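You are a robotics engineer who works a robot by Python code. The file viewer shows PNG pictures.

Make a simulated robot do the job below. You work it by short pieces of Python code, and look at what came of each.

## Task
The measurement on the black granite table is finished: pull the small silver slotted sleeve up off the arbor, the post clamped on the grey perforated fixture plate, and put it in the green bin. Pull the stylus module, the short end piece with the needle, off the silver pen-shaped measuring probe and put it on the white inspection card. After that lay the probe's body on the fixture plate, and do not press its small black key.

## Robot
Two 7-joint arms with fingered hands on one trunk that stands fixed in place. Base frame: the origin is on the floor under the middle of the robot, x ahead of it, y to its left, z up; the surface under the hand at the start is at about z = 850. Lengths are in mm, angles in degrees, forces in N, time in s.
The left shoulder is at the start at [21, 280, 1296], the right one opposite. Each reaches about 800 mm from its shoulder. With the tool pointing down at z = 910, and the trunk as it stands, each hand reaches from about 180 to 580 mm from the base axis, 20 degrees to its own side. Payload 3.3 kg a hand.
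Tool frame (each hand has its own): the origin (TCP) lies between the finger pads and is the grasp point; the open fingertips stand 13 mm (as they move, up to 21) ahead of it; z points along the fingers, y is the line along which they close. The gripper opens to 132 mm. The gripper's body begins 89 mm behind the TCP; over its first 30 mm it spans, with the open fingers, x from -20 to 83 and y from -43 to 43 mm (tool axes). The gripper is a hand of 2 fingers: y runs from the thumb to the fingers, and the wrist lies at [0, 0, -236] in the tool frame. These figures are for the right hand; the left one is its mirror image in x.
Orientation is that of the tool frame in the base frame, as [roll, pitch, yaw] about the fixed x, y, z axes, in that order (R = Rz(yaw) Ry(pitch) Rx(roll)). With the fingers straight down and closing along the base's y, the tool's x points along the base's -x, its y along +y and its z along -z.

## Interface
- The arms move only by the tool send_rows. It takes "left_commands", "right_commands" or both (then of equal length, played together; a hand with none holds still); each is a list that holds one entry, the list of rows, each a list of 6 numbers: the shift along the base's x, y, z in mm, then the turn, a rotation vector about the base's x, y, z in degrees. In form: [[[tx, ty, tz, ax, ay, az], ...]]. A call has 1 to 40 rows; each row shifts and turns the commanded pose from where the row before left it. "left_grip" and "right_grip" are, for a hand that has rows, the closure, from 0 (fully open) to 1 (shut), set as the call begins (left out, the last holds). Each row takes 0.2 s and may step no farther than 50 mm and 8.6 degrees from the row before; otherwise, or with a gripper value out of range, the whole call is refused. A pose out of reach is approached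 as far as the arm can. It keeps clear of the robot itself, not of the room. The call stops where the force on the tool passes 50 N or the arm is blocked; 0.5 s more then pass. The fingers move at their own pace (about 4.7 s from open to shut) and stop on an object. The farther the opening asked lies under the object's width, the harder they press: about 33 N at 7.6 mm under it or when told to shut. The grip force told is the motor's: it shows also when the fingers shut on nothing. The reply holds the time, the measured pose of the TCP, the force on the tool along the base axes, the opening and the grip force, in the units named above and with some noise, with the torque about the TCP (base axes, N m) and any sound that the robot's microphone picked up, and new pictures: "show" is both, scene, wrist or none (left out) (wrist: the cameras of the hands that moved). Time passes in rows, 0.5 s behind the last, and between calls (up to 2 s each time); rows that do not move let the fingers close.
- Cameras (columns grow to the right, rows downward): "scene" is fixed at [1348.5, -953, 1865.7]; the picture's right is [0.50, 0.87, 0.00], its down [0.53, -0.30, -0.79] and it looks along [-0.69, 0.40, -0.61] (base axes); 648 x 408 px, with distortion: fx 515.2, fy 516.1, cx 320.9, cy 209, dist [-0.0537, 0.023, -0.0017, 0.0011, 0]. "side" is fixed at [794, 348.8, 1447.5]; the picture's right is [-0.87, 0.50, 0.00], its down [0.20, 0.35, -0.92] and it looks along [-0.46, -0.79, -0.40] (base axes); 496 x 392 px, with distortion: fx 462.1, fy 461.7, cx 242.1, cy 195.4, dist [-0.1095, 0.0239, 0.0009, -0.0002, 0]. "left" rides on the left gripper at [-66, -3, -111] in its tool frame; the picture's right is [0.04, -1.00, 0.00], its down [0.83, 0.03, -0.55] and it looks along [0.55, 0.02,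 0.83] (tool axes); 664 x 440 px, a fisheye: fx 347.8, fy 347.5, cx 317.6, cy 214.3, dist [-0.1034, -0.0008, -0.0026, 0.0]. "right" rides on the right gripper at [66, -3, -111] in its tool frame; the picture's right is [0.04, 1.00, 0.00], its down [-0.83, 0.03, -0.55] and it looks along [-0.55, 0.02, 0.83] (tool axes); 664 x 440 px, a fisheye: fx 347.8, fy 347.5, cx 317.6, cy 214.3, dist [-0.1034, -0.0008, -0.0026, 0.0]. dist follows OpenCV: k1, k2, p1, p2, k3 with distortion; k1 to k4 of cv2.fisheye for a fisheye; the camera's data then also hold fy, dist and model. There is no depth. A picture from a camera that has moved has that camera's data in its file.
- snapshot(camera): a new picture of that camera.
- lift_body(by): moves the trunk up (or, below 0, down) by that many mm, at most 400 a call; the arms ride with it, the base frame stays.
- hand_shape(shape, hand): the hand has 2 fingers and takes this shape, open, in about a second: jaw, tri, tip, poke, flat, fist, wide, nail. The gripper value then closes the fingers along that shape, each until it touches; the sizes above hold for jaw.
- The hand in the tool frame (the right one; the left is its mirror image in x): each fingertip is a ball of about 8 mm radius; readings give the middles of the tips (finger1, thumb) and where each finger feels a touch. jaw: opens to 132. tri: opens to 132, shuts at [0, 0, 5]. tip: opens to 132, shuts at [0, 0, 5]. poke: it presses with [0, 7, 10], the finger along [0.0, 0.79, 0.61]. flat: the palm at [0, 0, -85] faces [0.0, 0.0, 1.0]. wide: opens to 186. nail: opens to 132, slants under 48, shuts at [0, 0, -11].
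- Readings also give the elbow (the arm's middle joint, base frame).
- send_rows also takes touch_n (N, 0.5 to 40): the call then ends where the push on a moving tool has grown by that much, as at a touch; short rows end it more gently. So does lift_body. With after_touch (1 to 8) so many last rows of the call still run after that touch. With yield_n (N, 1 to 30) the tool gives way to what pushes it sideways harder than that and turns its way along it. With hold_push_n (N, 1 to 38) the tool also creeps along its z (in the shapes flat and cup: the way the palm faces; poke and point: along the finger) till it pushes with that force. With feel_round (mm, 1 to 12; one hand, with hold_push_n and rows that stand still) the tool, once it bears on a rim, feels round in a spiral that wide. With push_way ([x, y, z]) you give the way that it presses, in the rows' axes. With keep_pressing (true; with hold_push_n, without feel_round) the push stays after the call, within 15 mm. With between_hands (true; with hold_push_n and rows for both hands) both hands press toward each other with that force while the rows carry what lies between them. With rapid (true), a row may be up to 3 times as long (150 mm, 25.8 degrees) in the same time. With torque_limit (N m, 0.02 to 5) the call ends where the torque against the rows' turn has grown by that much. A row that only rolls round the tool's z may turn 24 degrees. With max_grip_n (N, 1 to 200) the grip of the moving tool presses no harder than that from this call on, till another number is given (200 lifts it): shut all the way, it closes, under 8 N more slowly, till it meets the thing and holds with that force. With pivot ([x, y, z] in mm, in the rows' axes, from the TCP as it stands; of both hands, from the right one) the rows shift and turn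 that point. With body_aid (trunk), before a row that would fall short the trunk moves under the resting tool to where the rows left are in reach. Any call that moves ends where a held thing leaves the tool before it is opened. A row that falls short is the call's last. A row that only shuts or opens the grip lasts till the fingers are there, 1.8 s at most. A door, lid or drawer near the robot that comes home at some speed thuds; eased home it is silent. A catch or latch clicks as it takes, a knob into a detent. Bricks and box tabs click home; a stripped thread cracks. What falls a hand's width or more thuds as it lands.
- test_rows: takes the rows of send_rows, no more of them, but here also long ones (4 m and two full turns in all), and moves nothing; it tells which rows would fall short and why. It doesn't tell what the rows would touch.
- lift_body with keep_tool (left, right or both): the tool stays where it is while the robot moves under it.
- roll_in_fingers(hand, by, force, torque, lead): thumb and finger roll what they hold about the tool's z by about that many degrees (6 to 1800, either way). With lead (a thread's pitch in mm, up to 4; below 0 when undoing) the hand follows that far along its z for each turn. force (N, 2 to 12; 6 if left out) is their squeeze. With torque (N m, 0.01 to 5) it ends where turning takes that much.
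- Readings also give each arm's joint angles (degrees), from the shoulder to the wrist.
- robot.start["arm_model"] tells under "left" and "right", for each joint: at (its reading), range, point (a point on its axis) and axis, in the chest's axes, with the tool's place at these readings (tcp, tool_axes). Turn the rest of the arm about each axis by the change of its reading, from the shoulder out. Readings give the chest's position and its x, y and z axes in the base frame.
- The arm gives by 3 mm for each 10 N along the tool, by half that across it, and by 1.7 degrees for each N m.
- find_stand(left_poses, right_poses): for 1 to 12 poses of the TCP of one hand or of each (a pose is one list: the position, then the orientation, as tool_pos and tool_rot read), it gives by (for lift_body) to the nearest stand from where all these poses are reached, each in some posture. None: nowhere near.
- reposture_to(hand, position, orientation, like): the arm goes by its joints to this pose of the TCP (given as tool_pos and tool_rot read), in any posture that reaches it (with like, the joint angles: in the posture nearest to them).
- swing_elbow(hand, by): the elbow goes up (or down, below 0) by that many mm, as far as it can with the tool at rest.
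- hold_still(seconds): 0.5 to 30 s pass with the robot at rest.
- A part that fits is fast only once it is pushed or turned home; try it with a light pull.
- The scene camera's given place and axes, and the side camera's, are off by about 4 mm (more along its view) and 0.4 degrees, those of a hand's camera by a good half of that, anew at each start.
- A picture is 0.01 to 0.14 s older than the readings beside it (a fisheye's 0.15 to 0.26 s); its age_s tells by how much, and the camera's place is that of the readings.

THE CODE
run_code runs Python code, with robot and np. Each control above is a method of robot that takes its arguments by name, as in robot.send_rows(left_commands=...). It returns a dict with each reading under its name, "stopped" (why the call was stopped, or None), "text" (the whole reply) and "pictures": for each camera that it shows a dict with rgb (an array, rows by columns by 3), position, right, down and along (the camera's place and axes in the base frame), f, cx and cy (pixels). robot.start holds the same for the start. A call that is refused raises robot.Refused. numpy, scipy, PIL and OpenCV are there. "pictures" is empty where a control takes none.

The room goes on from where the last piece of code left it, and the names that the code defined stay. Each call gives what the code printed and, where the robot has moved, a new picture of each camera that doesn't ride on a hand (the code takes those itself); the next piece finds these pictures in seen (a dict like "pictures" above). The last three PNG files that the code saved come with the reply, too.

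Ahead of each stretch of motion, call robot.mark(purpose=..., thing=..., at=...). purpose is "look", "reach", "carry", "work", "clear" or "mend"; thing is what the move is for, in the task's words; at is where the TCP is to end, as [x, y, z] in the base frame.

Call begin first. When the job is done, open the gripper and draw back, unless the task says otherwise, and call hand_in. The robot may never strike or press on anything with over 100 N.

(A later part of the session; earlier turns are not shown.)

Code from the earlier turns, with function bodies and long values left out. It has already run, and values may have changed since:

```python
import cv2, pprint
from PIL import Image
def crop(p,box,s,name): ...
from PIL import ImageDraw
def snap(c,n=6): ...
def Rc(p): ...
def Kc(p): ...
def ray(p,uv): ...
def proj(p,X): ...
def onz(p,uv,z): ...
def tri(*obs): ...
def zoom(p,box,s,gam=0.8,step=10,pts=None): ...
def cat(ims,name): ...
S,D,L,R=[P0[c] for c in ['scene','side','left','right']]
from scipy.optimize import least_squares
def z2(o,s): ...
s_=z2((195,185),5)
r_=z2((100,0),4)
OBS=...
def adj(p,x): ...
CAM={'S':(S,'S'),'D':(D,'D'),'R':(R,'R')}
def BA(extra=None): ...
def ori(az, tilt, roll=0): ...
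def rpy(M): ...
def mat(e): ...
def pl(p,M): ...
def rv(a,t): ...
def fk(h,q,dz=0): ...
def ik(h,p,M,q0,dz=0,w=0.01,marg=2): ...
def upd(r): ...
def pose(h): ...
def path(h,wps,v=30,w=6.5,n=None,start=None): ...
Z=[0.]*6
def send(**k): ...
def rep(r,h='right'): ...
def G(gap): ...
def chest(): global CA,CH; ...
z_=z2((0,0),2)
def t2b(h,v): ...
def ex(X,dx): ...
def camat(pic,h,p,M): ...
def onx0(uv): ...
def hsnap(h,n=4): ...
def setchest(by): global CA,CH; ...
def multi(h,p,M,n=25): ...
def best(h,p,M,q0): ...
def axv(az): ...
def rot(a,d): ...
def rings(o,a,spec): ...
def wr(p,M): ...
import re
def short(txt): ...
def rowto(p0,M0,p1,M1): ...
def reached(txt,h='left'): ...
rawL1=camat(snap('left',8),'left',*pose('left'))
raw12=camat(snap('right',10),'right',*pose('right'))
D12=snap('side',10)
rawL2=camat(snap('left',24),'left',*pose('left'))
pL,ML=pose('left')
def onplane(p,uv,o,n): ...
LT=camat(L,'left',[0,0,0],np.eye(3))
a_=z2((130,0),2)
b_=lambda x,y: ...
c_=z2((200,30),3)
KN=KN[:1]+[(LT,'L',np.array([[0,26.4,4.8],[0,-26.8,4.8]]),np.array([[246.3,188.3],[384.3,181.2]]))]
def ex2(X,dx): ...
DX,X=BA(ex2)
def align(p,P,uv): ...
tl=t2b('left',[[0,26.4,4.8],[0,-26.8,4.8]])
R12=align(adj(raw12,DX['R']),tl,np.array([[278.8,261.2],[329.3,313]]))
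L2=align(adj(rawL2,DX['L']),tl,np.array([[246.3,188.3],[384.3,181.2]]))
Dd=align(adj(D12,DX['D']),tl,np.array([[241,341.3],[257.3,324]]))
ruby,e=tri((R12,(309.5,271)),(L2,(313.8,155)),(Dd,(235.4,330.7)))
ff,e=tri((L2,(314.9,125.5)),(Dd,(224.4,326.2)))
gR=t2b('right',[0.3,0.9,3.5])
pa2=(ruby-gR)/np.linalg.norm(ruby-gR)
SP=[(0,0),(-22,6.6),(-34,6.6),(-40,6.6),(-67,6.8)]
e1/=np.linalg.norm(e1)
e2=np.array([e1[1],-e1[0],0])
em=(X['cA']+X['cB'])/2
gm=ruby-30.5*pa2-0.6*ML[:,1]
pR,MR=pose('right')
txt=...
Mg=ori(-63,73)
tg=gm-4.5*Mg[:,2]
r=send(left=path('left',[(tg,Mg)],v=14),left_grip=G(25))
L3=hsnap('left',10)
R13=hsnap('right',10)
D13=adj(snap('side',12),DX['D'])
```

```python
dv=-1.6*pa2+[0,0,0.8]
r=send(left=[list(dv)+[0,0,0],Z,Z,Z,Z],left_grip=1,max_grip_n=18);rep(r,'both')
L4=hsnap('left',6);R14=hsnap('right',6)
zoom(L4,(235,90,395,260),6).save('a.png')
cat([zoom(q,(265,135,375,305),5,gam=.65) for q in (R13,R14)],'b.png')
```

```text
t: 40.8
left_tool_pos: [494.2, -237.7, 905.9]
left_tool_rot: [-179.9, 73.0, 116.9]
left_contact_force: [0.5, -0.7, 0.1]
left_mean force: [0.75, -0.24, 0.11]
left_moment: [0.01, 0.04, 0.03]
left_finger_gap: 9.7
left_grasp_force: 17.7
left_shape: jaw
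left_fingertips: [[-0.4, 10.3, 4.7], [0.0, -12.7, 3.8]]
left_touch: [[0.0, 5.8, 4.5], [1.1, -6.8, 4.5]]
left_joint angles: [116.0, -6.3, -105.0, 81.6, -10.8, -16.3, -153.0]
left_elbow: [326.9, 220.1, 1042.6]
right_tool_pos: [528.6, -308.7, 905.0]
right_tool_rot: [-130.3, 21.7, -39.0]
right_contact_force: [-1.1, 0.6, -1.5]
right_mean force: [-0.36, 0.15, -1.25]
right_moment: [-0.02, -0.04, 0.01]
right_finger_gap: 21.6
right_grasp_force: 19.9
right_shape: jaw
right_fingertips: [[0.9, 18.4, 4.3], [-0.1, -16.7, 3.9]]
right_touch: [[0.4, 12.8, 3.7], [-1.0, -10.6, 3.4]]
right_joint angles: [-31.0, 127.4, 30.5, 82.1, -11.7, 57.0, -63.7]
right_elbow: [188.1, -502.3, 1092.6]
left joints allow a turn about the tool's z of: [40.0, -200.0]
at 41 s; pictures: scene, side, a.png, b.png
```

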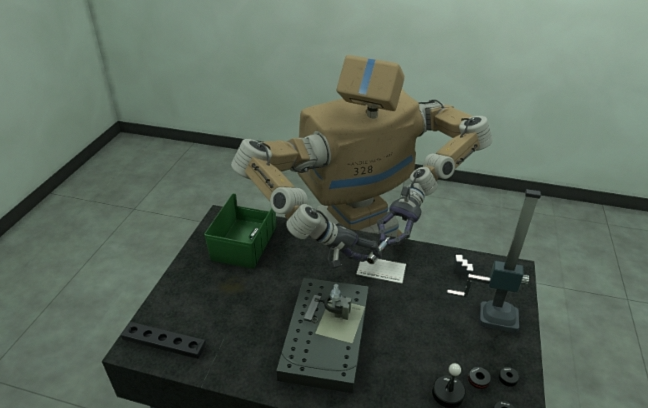

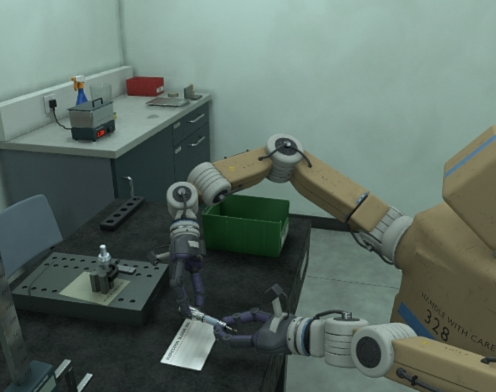

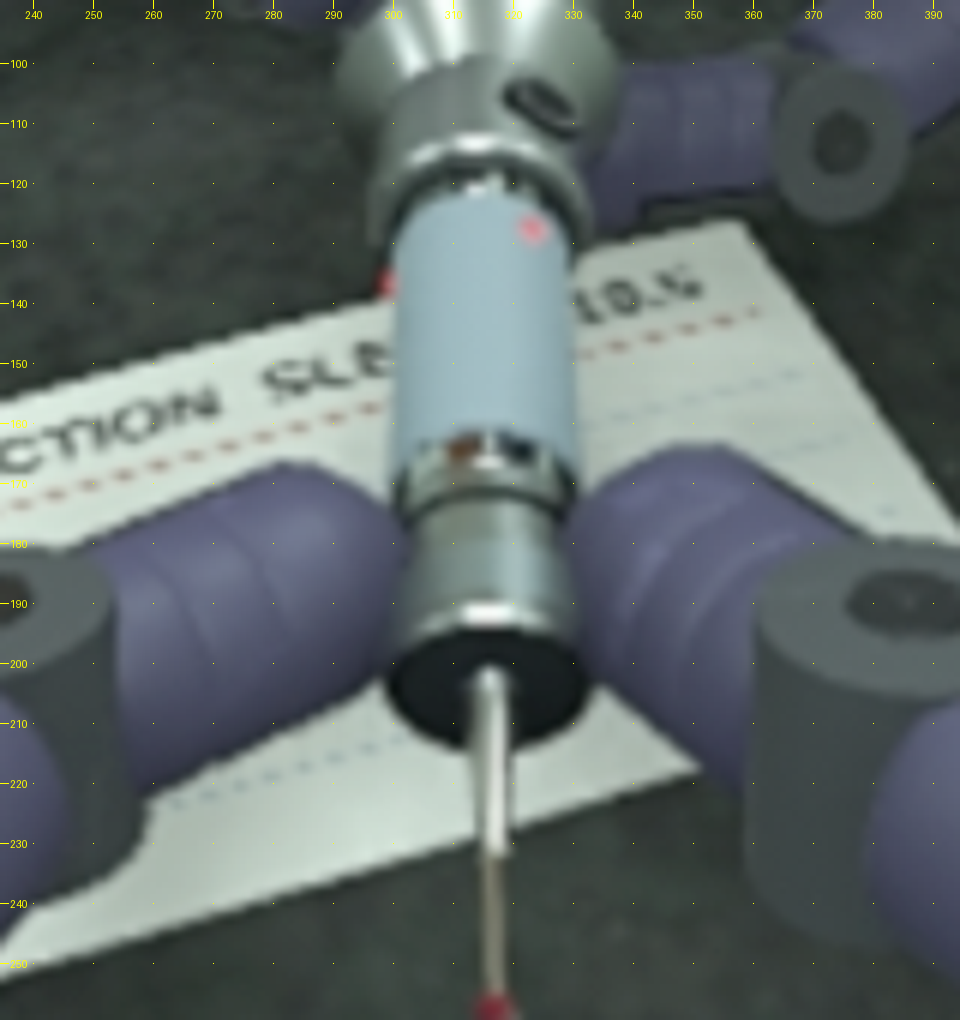

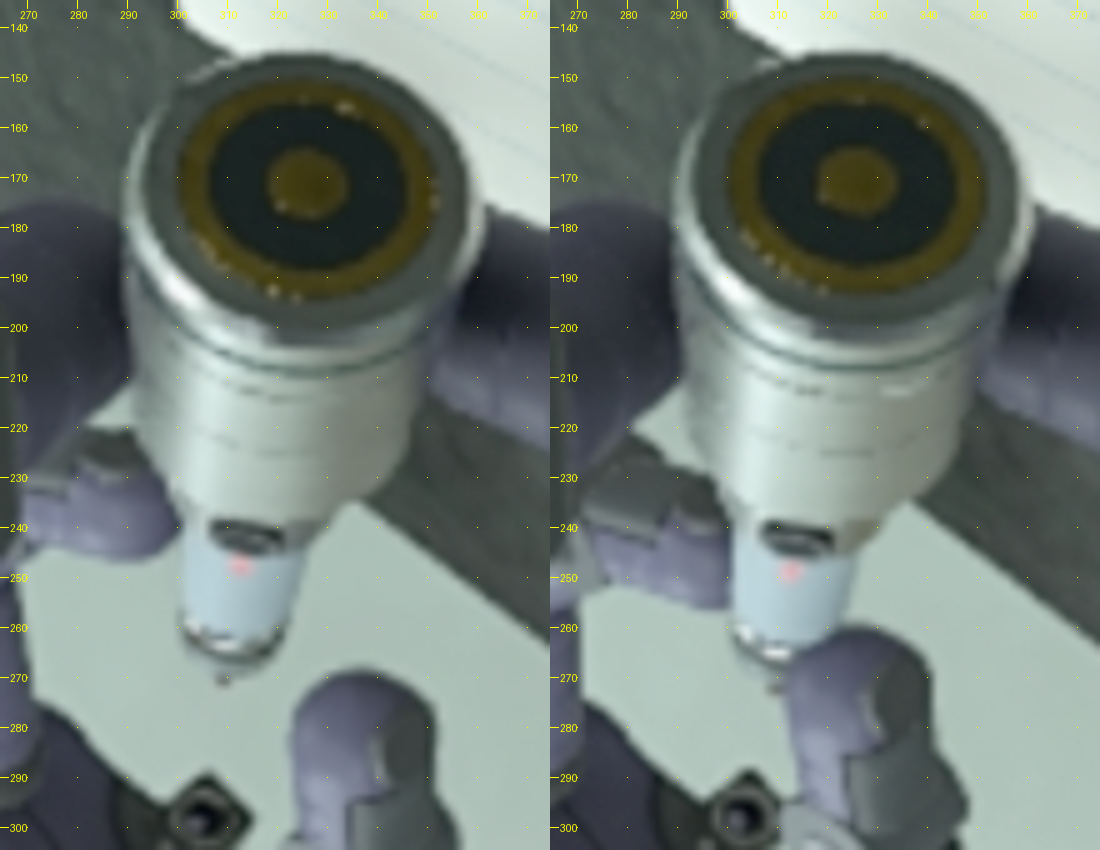

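```python
gL=t2b('left',[0,-0.8,4.4]);gR=t2b('right',[0,1,3.6]);pu=(gL-gR)/np.linalg.norm(gL-gR);pu=(pu+pa2)/2;pu/=np.linalg.norm(pu);print(pu)
robot.mark(purpose='work',thing='stylus module',at=(pose('left')[0]+20*pu).tolist())
r=send(left=[list(1.5*pu)+[0,0,0]]*6);rep(r,'both')
L5=hsnap('left',6);R15=hsnap('right',6)
zoom(L5,(235,70,395,270),6).save('a.png')
cat([zoom(q,(265,135,375,305),5,gam=.65) for q in (R14,R15)],'b.png')
```

```text
[-0.46  0.89  0.03]
t: 42.4
left_tool_pos: [490.2, -230.2, 906.0]
left_tool_rot: [-179.7, 73.0, 116.7]
left_contact_force: [-0.1, -0.3, 1.4]
left_moment: [0.0, 0.01, -0.03]
left_finger_gap: 9.9
left_grasp_force: 18.0
left_shape: jaw
left_fingertips: [[-0.4, 10.3, 4.7], [0.0, -12.7, 3.8]]
left_touch: [[-1.6, 6.1, 5.9], [1.7, -7.4, 4.3]]
left_joint angles: [116.3, -4.6, -105.0, 84.5, -10.8, -17.5, -153.0]
left_elbow: [326.6, 232.5, 1042.8]
right_tool_pos: [528.8, -309.1, 904.9]
right_tool_rot: [-130.3, 21.7, -39.1]
right_contact_force: [0.4, 0.1, -1.5]
right_moment: [0.0, -0.03, -0.01]
right_finger_gap: 21.6
right_grasp_force: 20.3
right_shape: jaw
right_fingertips: [[0.9, 18.4, 4.3], [-0.1, -16.7, 3.9]]
right_touch: [[-0.3, 13.2, 4.4], [0.7, -10.2, 3.2]]
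right_joint angles: [-31.0, 127.4, 30.5, 82.0, -11.7, 57.0, -63.7]
right_elbow: [188.1, -502.3, 1092.6]
left joints allow a turn about the tool's z of: [40.0, -210.0]
heard: pop
at 42 s; pictures: scene, side, a.png, b.png
```

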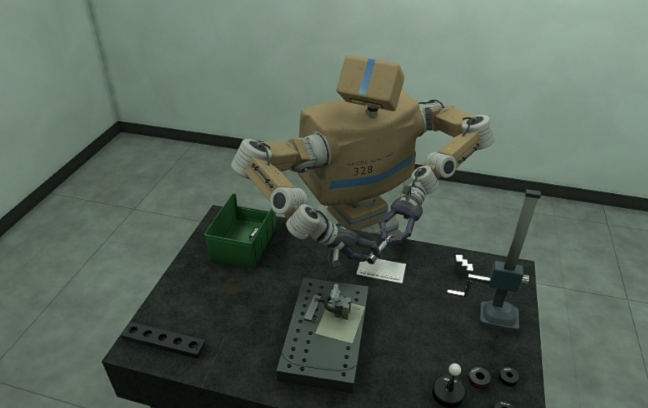

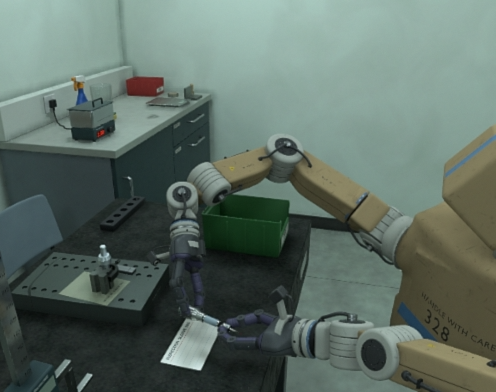

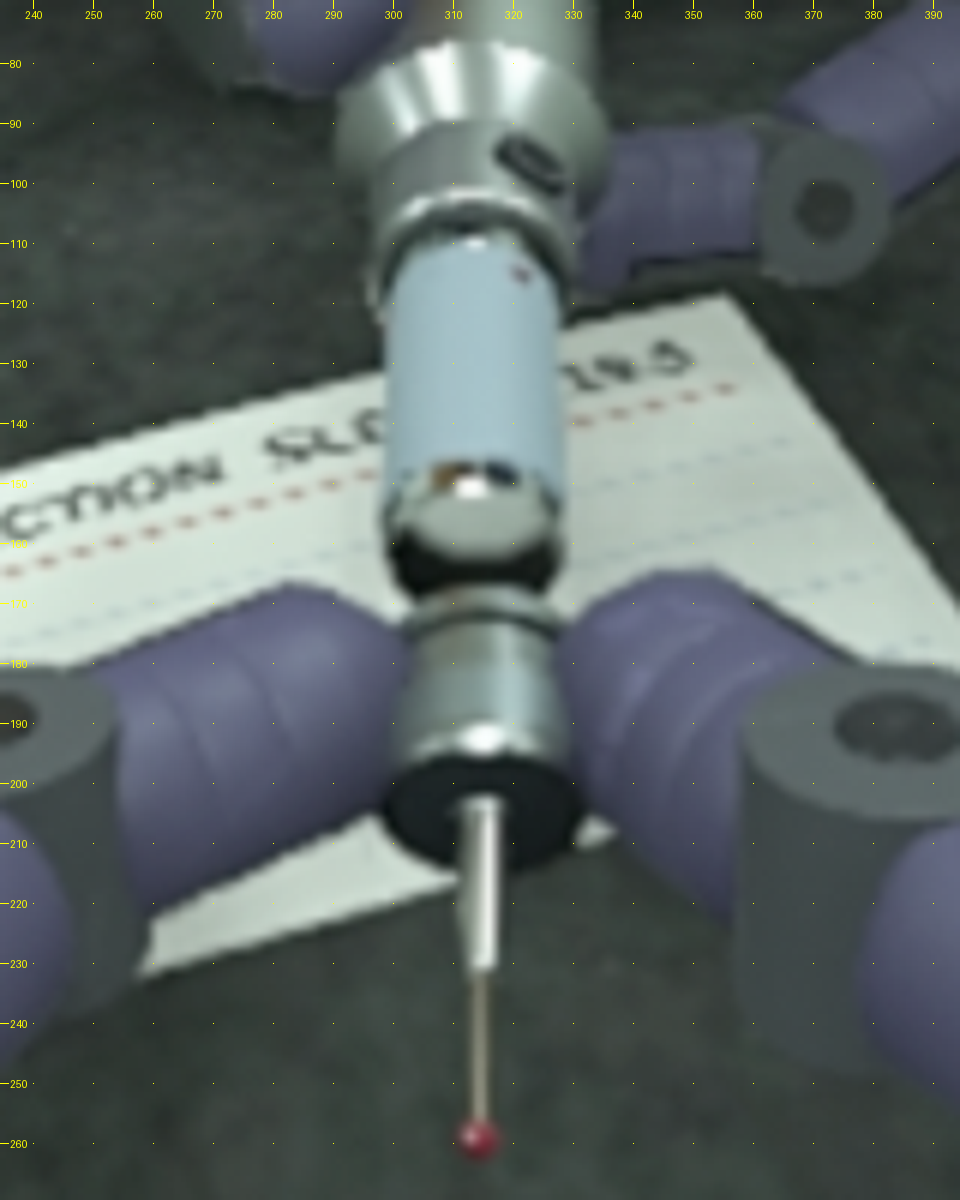

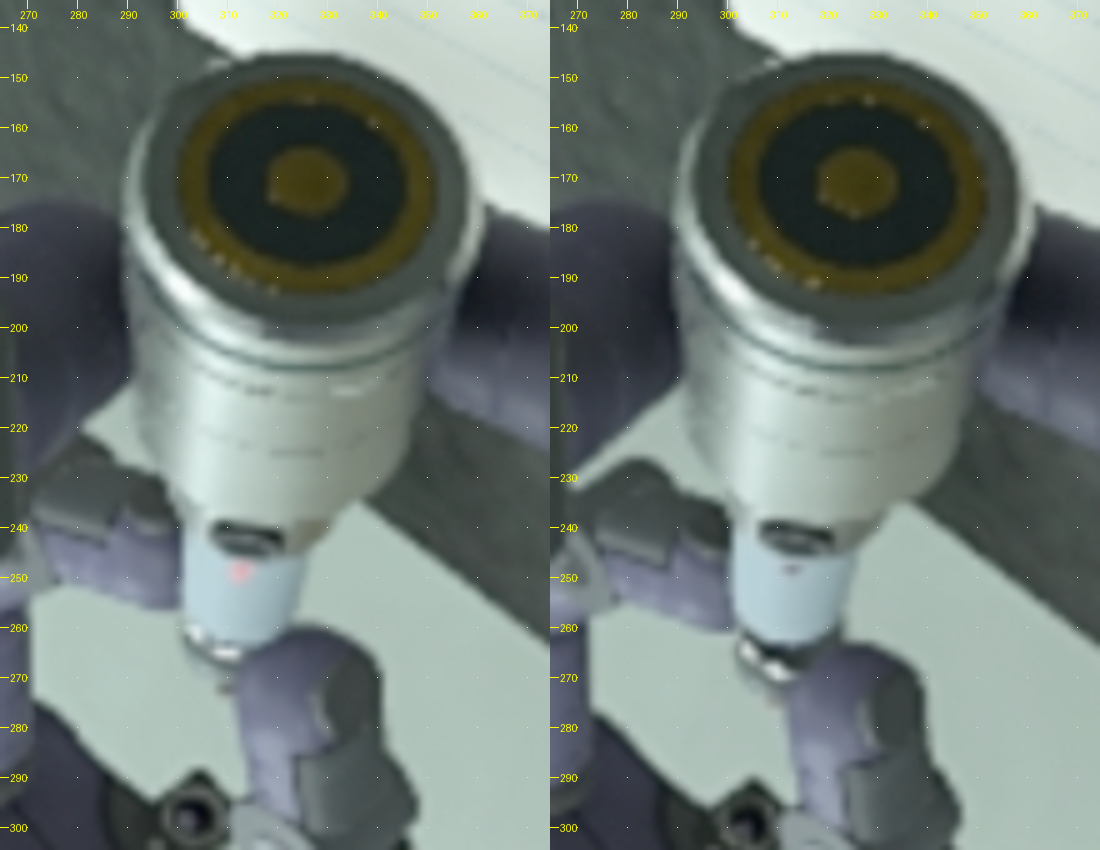

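```python
cams={c:adj(p,DX[k]) for c,(p,k) in CAM.items()}
u1=X['p2']-X['p1'];u1[2]=0;u1/=np.linalg.norm(u1);u2=np.array([u1[1],-u1[0],0]);po=X['p1'].copy();po[2]=888.3
def ortho(p,sc=3):
    U,V=np.meshgrid(np.arange(-15,190,1/sc),np.arange(-15,170,1/sc))
    P=po+U[...,None]*u1+V[...,None]*u2
    uv=proj(p,P.reshape(-1,3)).reshape(*U.shape,2).astype(np.float32)
    im=Image.fromarray(cv2.remap((255*(p['rgb']/255.)**.7).astype(np.uint8),uv[...,0],uv[...,1],cv2.INTER_CUBIC));d=ImageDraw.Draw(im)
    for u in range(0,190,20):
        d.text(((u+15)*sc,0),str(u),fill='yellow')
        for v in range(0,170,20):
            d.ellipse([(u+15)*sc-1,(v+15)*sc-1,(u+15)*sc+1,(v+15)*sc+1],fill='yellow')
            if u==0:d.text((0,(v+15)*sc),str(v),fill='yellow')
    return im
cat([ortho(cams['R1']),ortho(cams['L1']),ortho(cams['S'])],'a.png')
def uvz(P): P=np.array(P)-po; return np.array([P@u1,P@u2,P[...,2]]).T
print('strap',uvz(tri((cams['R'],r_(598,775)),(cams['S'],s_(600,551)),(cams['R1'],z_(447,544)))[0]),uvz(tri((cams['R'],r_(629,804)),(cams['S'],s_(627,555)),(cams['R1'],z_(472,563)))[0]))
print('knob',uvz(tri((cams['R'],r_(520,920)),(cams['S'],s_(600,676)),(cams['R1'],z_(412,614)))[0]))
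print('arbor',uvz(X['sl']),np.degrees(np.arctan2(u1[1],u1[0])))
pR,MR=pose('right');aT=MR.T@pa2;print('probe axis in tool',aT,np.degrees(np.arcsin(aT[2])))
chest()
for az in (-10,5,20,35):
    print(az,[best('right',po+u*u1+v*u2+[0,0,20],ori(az,29),[-45,138,32,80,-60,30,30])[0] for u,v in ((70,30),(85,35),(100,30))])
```

```text
strap [41.28 62.57  6.16] [57.3  63.64  7.87]
knob [ 57.34 139.37   2.6 ]
arbor [100.61 103.16 110.68] 49.843042023294636
probe axis in tool [-0.86 -0.02  0.51] 30.993164895137134
-10 [10.0, 7.7, 6.1]
5 [12.1, 9.5, 8.2]
20 [10.0, 6.4, 5.4]
35 [4.1, 1.9, 1.0]
at 42 s; pictures: a.png
```

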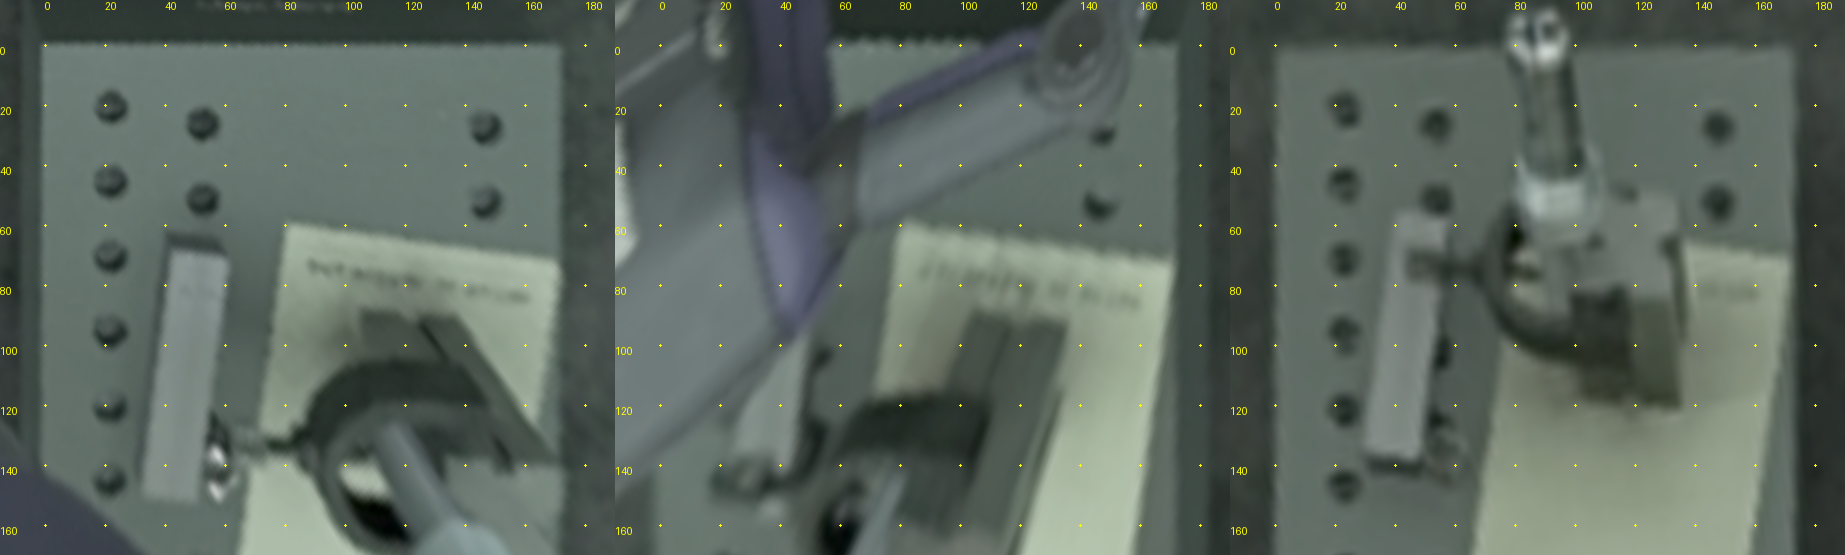

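```python
Mpl=ori(17,28);gp=po+78*u1+30*u2;gp[2]=903.3;tp=gp-3.8*Mpl[:,2]
wR=[([538,-342,920],rot(axv(-75),36)@ori(105,31)),([552,-415,937],rot(axv(-125),14)@ori(55,30)),(tp+[0,0,22],Mpl)]
rowsR=path('right',wR,v=20,w=7)
Mc=ori(-66,72.5);cc=np.r_[(em+15*e1+39*e2)[:2],859];tc=cc-4.4*Mc[:,2]
pL,ML=pose('left')
rowsL=[Z]*5+path('left',[((pL+tc)/2+[8,-5,14],ori(-65,73)),(tc+[0,0,11],Mc)],n=len(rowsR)-5)
print(len(rowsR),tp,tc)
txt=robot.test_rows(right_commands=[rowsR+[[0,0,-25,0,0,0]]],left_commands=[rowsL+[[0,0,-13,0,0,0]]])['text'];print(txt)
assert 'every row' in txt
robot.mark(purpose='carry',thing='stylus module',at=tc.tolist())
r=send(right=rowsR,left=rowsL);rep(r,'both')
L6=hsnap('left',6);R16=hsnap('right',6);D16=adj(snap('side',10),DX['D'])
zoom(L6,(100,60,540,340),3,step=20).save('a.png')
zoom(R16,(0,0,664,440),2,step=50,gam=.7).save('b.png')
zoom(D16,(60,180,360,392),5,step=20,gam=.6).save('c.png')
```

```text
18 [ 565.23 -466.13  906.66] [ 546.91 -266.98  860.32]
every row is in reach
left fingertips at the last pose, as now bent (base frame): [[559.0, -266.0, 857.0], [538.0, -275.0, 857.0]]
right fingertips at the last pose, as now bent (base frame): [[561.0, -447.0, 900.0], [571.0, -481.0, 899.0]]
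t: 46.5
left_tool_pos: [546.0, -265.7, 870.7]
left_tool_rot: [179.3, 72.6, 114.1]
left_contact_force: [0.5, -0.1, -0.1]
left_moment: [0.01, 0.0, 0.01]
left_finger_gap: 9.9
left_grasp_force: 18.6
left_shape: jaw
left_fingertips: [[-0.4, 10.3, 4.7], [0.0, -12.7, 3.8]]
left_touch: [[-0.2, 6.1, 4.4], [1.1, -6.9, 4.1]]
left_joint angles: [108.0, -16.2, -109.4, 55.4, -5.4, -0.7, -159.2]
left_elbow: [320.6, 175.4, 1000.3]
right_tool_pos: [564.4, -467.0, 926.4]
right_tool_rot: [179.9, 27.9, -162.9]
right_contact_force: [1.0, 0.5, -1.0]
right_moment: [-0.01, -0.02, 0.0]
right_finger_gap: 21.2
right_grasp_force: 20.1
right_shape: jaw
right_fingertips: [[0.9, 18.4, 4.3], [-0.1, -16.7, 3.9]]
right_touch: [[0.6, 13.2, 3.8], [0.3, -12.0, 5.0]]
right_joint angles: [-27.8, 142.7, 30.2, 60.1, -57.3, 46.0, 9.2]
right_elbow: [213.6, -442.9, 1143.6]
left joints allow a turn about the tool's z of: [20.0, -130.0]
right joints allow a turn about the tool's z of: [180.0, -200.0]
at 46 s; pictures: scene, side, a.png, b.png, c.png
```

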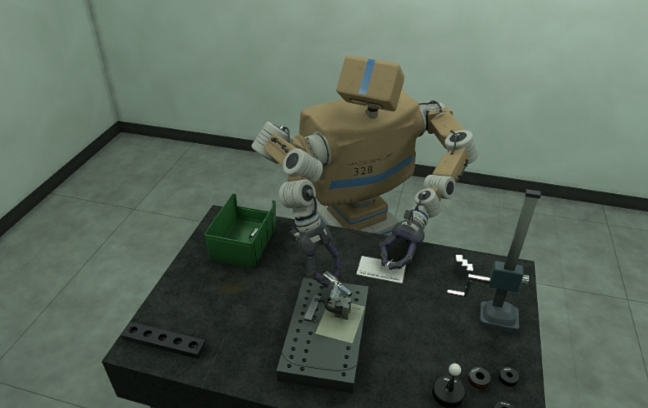

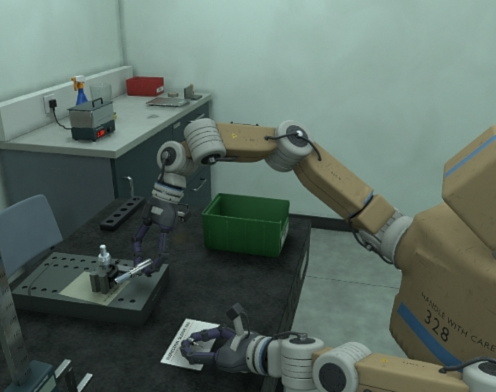

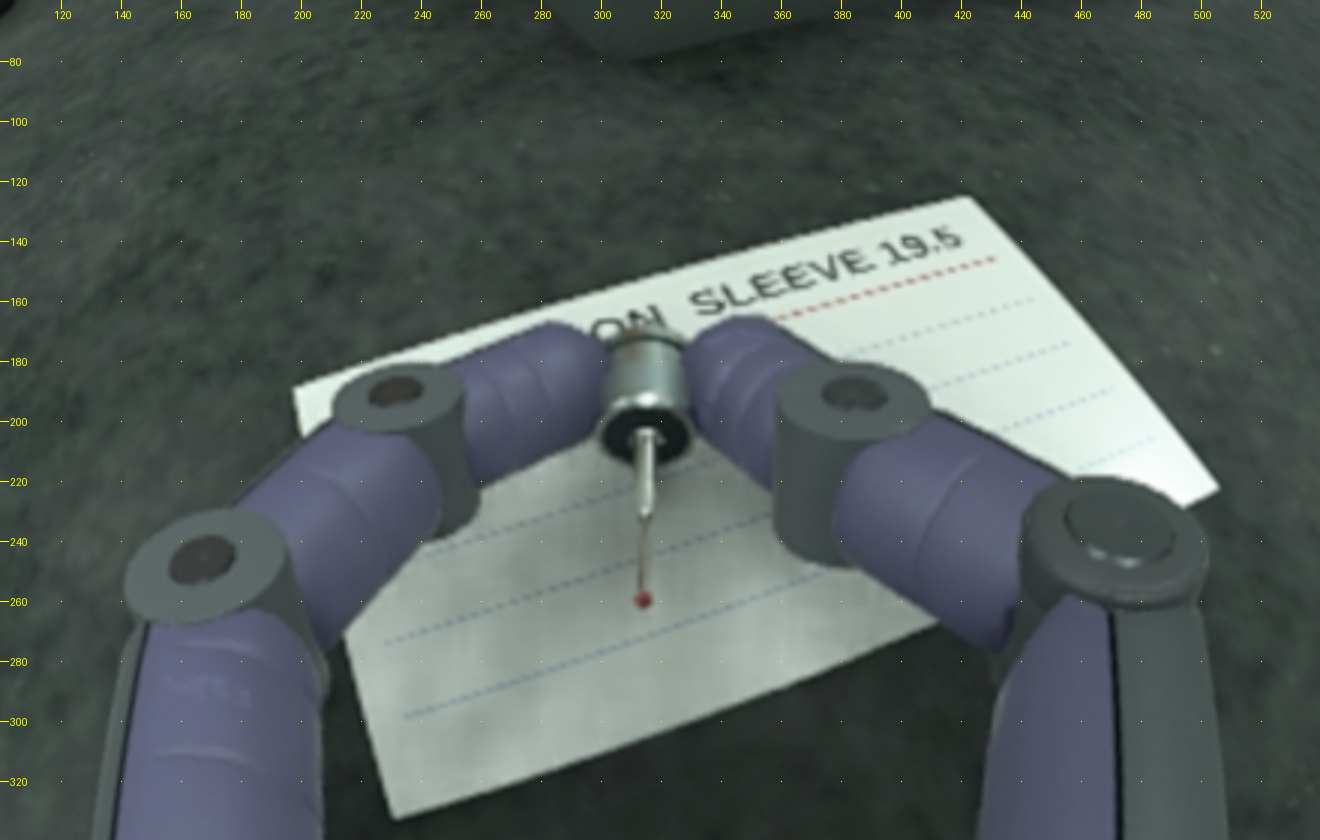

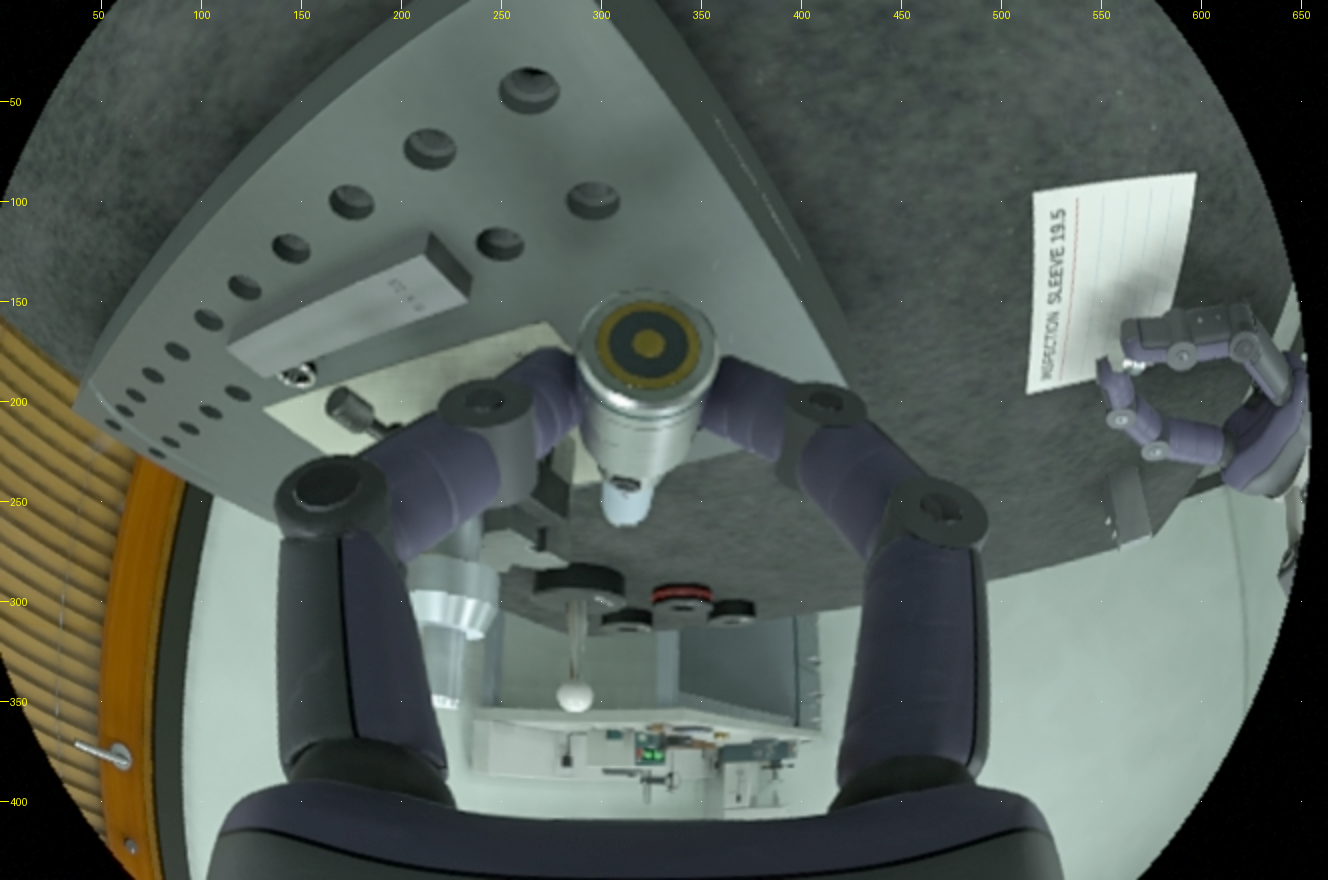

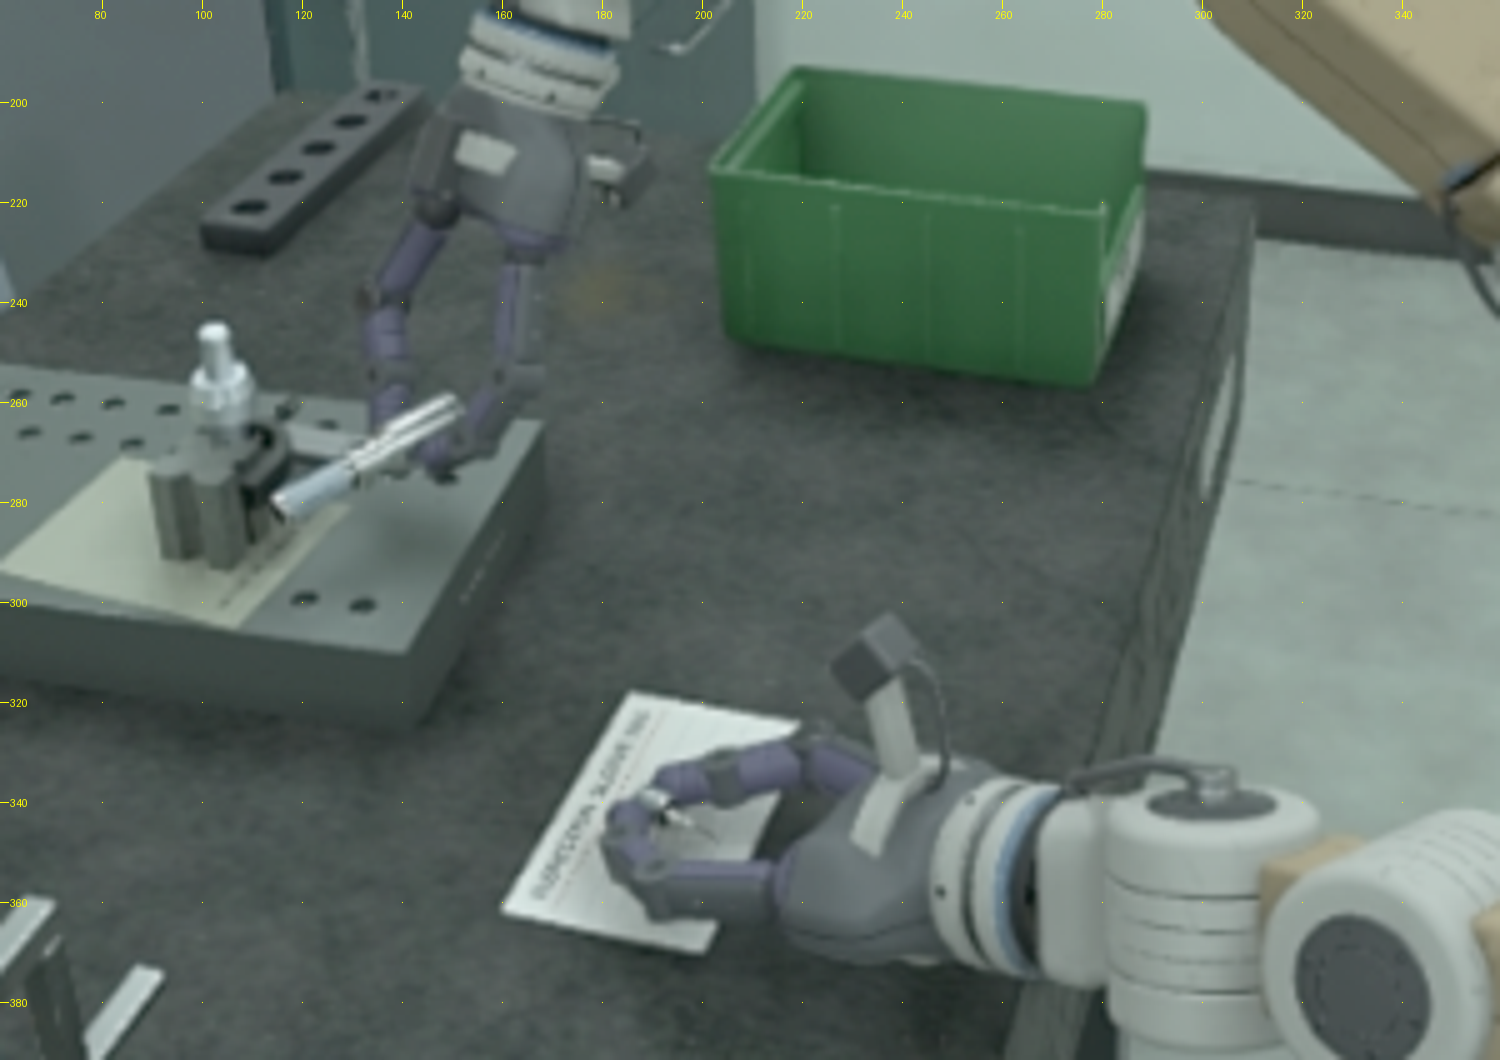

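```python
r=send(left=[[0,0,-z,0,0,0] for z in (3,3,2,1,1,1,1,1,1)],touch_n=2);rep(r,'left')
L7=hsnap('left',4)
zoom(L7,(200,120,430,300),4,step=20).save('a.png')
R17=hsnap('right',6);zoom(R17,(500,120,664,270),6,step=20,gam=.6).save('b.png')
```

```text
t: 48.7
left_tool_pos: [546.9, -266.9, 860.1]
left_tool_rot: [179.6, 72.5, 114.1]
left_contact_force: [-1.1, 0.5, 0.7]
left_moment: [-0.01, -0.01, 0.0]
left_finger_gap: 9.9
left_grasp_force: 18.2
left_shape: jaw
left_fingertips: [[-0.4, 10.3, 4.7], [0.0, -12.7, 3.8]]
left_touch: [[0.5, 5.3, 4.5], [0.7, -6.5, 4.5]]
left_joint angles: [106.5, -16.7, -110.2, 54.1, -4.3, -0.2, -160.0]
left_elbow: [320.7, 170.0, 988.2]
left joints allow a turn about the tool's z of: [10.0, -130.0]
stopped in row 9 (left hand): the force on the tool changed by as much as was asked; the commanded pose now lies on the row's line, as far along as the tool got
at 49 s; pictures: scene, side, a.png, b.png
```

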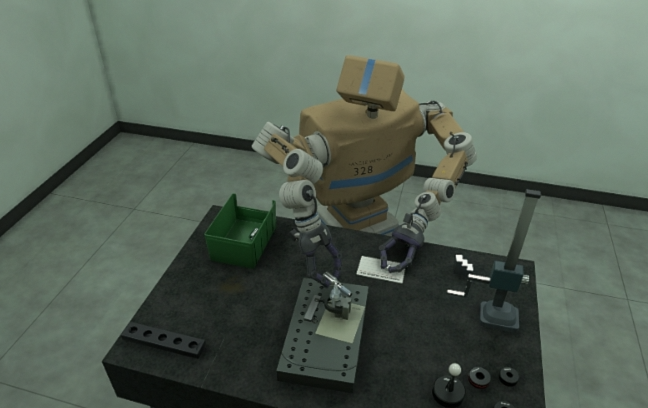

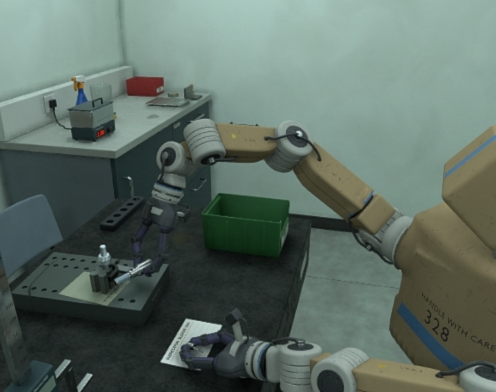

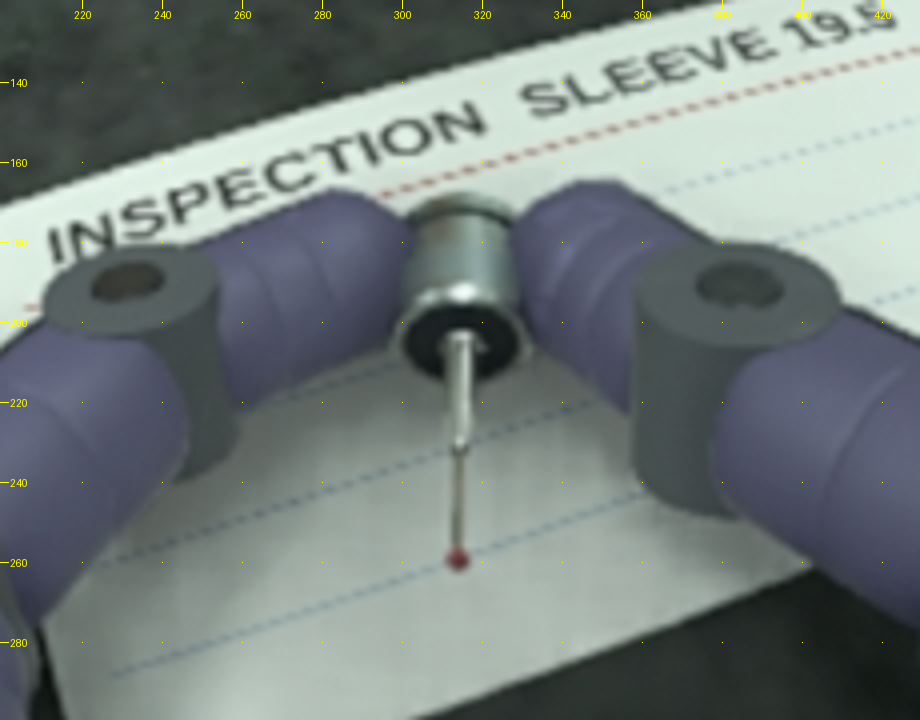

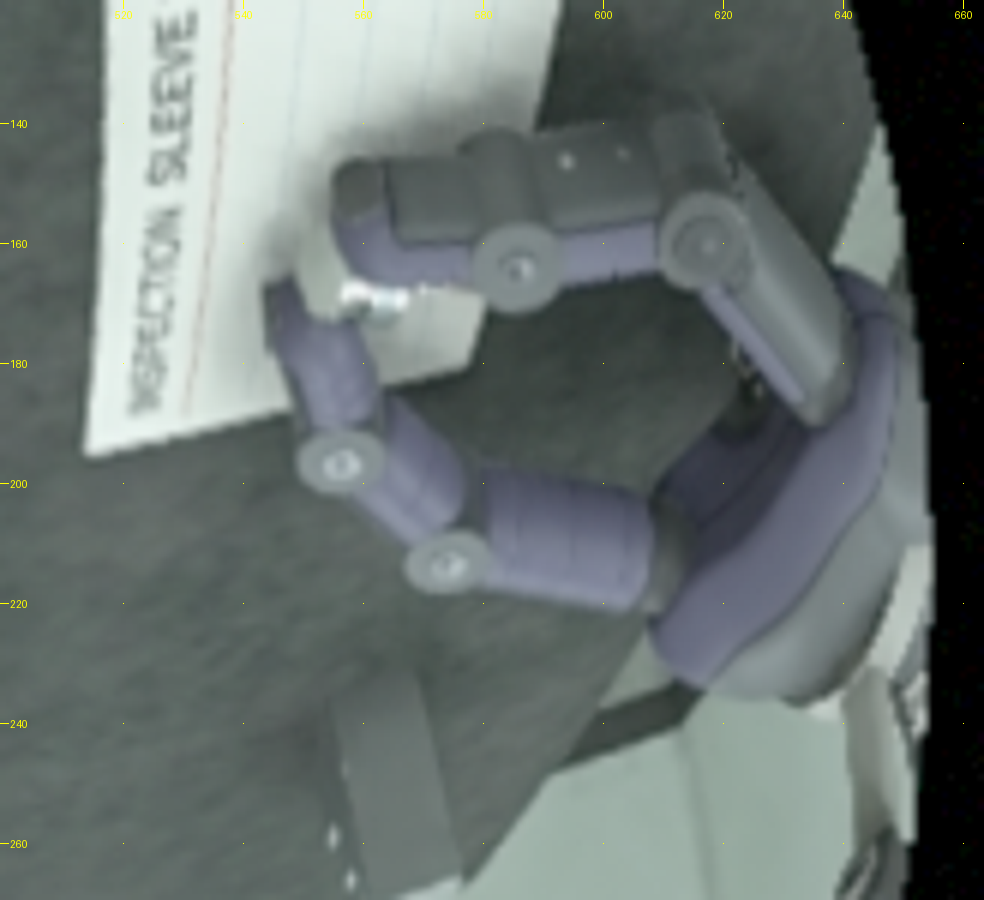

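```python
robot.mark(purpose='clear',thing='stylus module',at=[490,-160,950])
r=send(left=[Z,Z,Z],left_grip=G(24));rep(r,'left')
L8=hsnap('left',4)
zoom(L8,(200,120,430,300),4,step=20).save('a.png')
```

```text
t: 50.4
left_tool_pos: [546.9, -266.9, 860.2]
left_tool_rot: [179.5, 72.5, 114.0]
left_contact_force: [-0.3, 0.3, 1.4]
left_mean force: [0.08, 0.15, 0.4]
left_moment: [0.01, 0.0, -0.02]
left_finger_gap: 22.0
left_grasp_force: 0.0
left_shape: jaw
left_fingertips: [[0.0, 14.9, 3.6], [0.0, -18.7, 3.5]]
left_touch: [-, [8.3, -19.0, 6.0]]
left_joint angles: [106.5, -16.7, -110.2, 54.1, -4.3, -0.2, -160.0]
left_elbow: [320.7, 170.0, 988.2]
left joints allow a turn about the tool's z of: [10.0, -130.0]
at 50 s; pictures: scene, side, a.png
```

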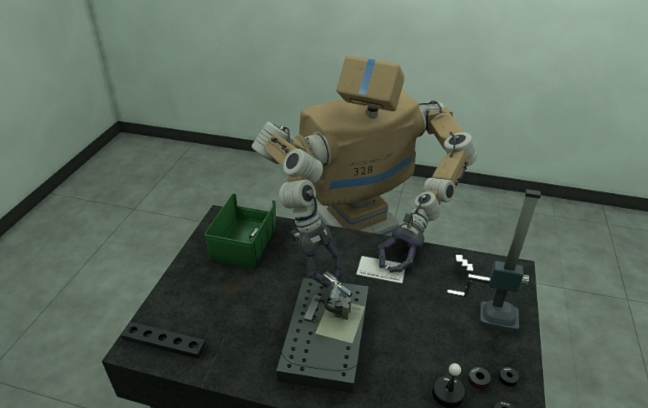

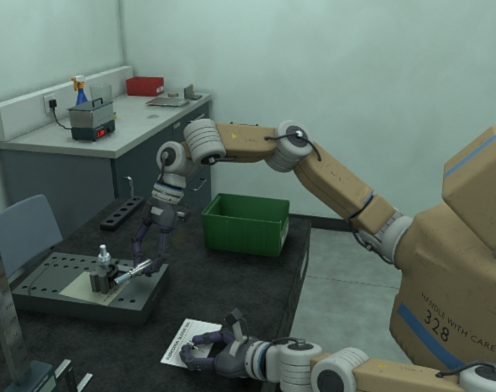

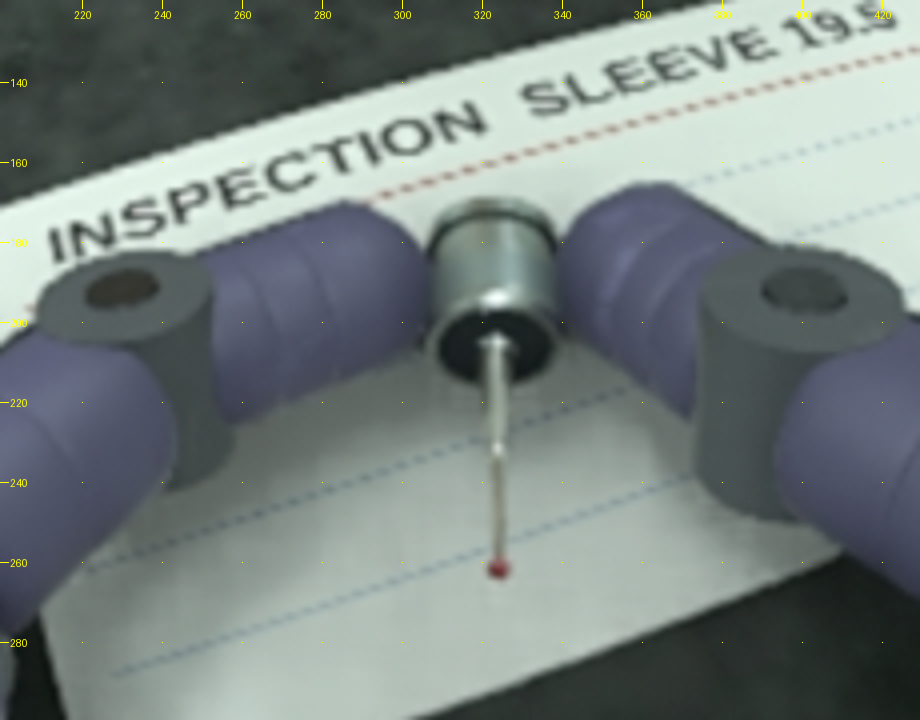

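```python
L9=hsnap('left',4)
zoom(L9,(200,120,430,300),4,step=20).save('a.png')
```

```text
at 50 s; pictures: a.png
```

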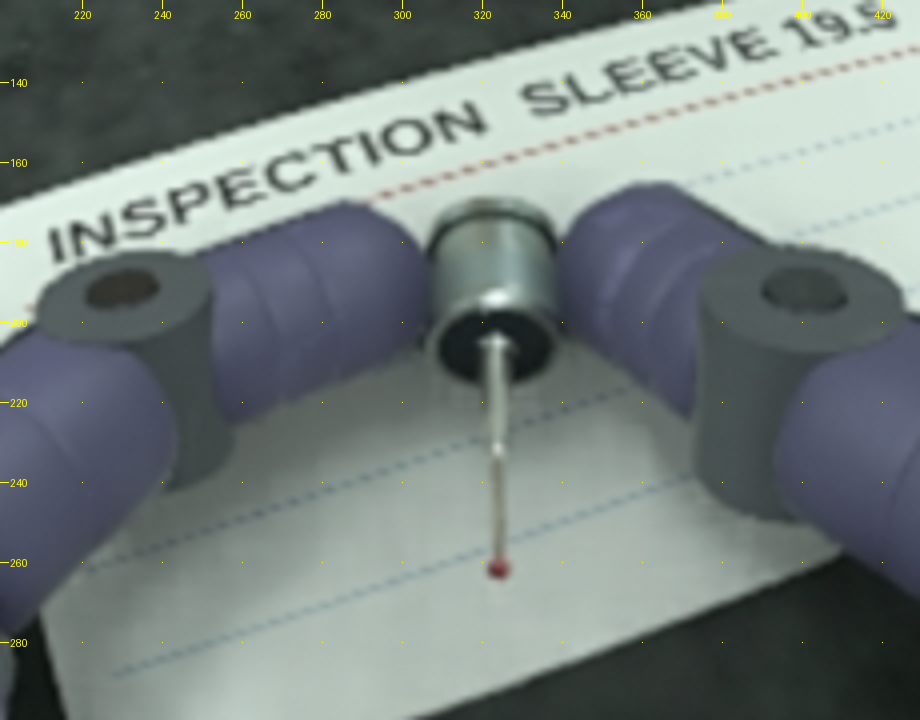

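```python
pL,ML=pose('left')
rowsL=[Z,Z]+path('left',[(pL+[-2,4,18],ML),(np.array([480,-130,965.]),ori(-60,65))],v=22)
txt=robot.test_rows(left_commands=[rowsL])['text'];assert 'every row' in txt,txt
robot.mark(purpose='clear',thing='stylus module',at=[480,-130,965])
r=send(left=rowsL,left_grip=G(75));rep(r,'both')
L9=hsnap('left',4);R18=hsnap('right',8)
zoom(L9,(150,0,480,260),3,step=20).save('a.png')
zoom(R18,(0,0,664,440),2,step=50,gam=.7,pts=[X[k] for k in ['h1','h2','cA','cB','cC','cD','n4','n1','p4']]).save('b.png')
```

```text
t: 53.9
left_tool_pos: [480.2, -130.0, 964.7]
left_tool_rot: [-179.7, 64.9, 120.2]
left_contact_force: [-0.2, 0.5, 1.0]
left_moment: [-0.03, -0.01, -0.02]
left_finger_gap: 74.2
left_grasp_force: 0.0
left_shape: jaw
left_fingertips: [[-0.6, 45.5, 5.7], [0.2, -45.8, 5.1]]
left_joint angles: [130.6, 11.2, -99.7, 99.8, -27.2, -9.1, -140.4]
left_elbow: [300.8, 309.3, 1113.6]
right_tool_pos: [564.9, -466.0, 927.5]
right_tool_rot: [179.9, 27.8, -163.0]
right_contact_force: [0.3, -0.1, -0.6]
right_moment: [0.02, 0.01, 0.01]
right_finger_gap: 21.1
right_grasp_force: 19.9
right_shape: jaw
right_fingertips: [[0.9, 18.4, 4.3], [-0.1, -16.7, 3.9]]
right_touch: [[-0.4, 13.6, 3.5], [0.1, -12.2, 4.3]]
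right_joint angles: [-28.0, 142.8, 30.2, 59.8, -57.1, 46.2, 9.1]
right_elbow: [212.0, -447.0, 1142.8]
left joints allow a turn about the tool's z of: [60.0, -340.0]
at 54 s; pictures: scene, side, a.png, b.png
```

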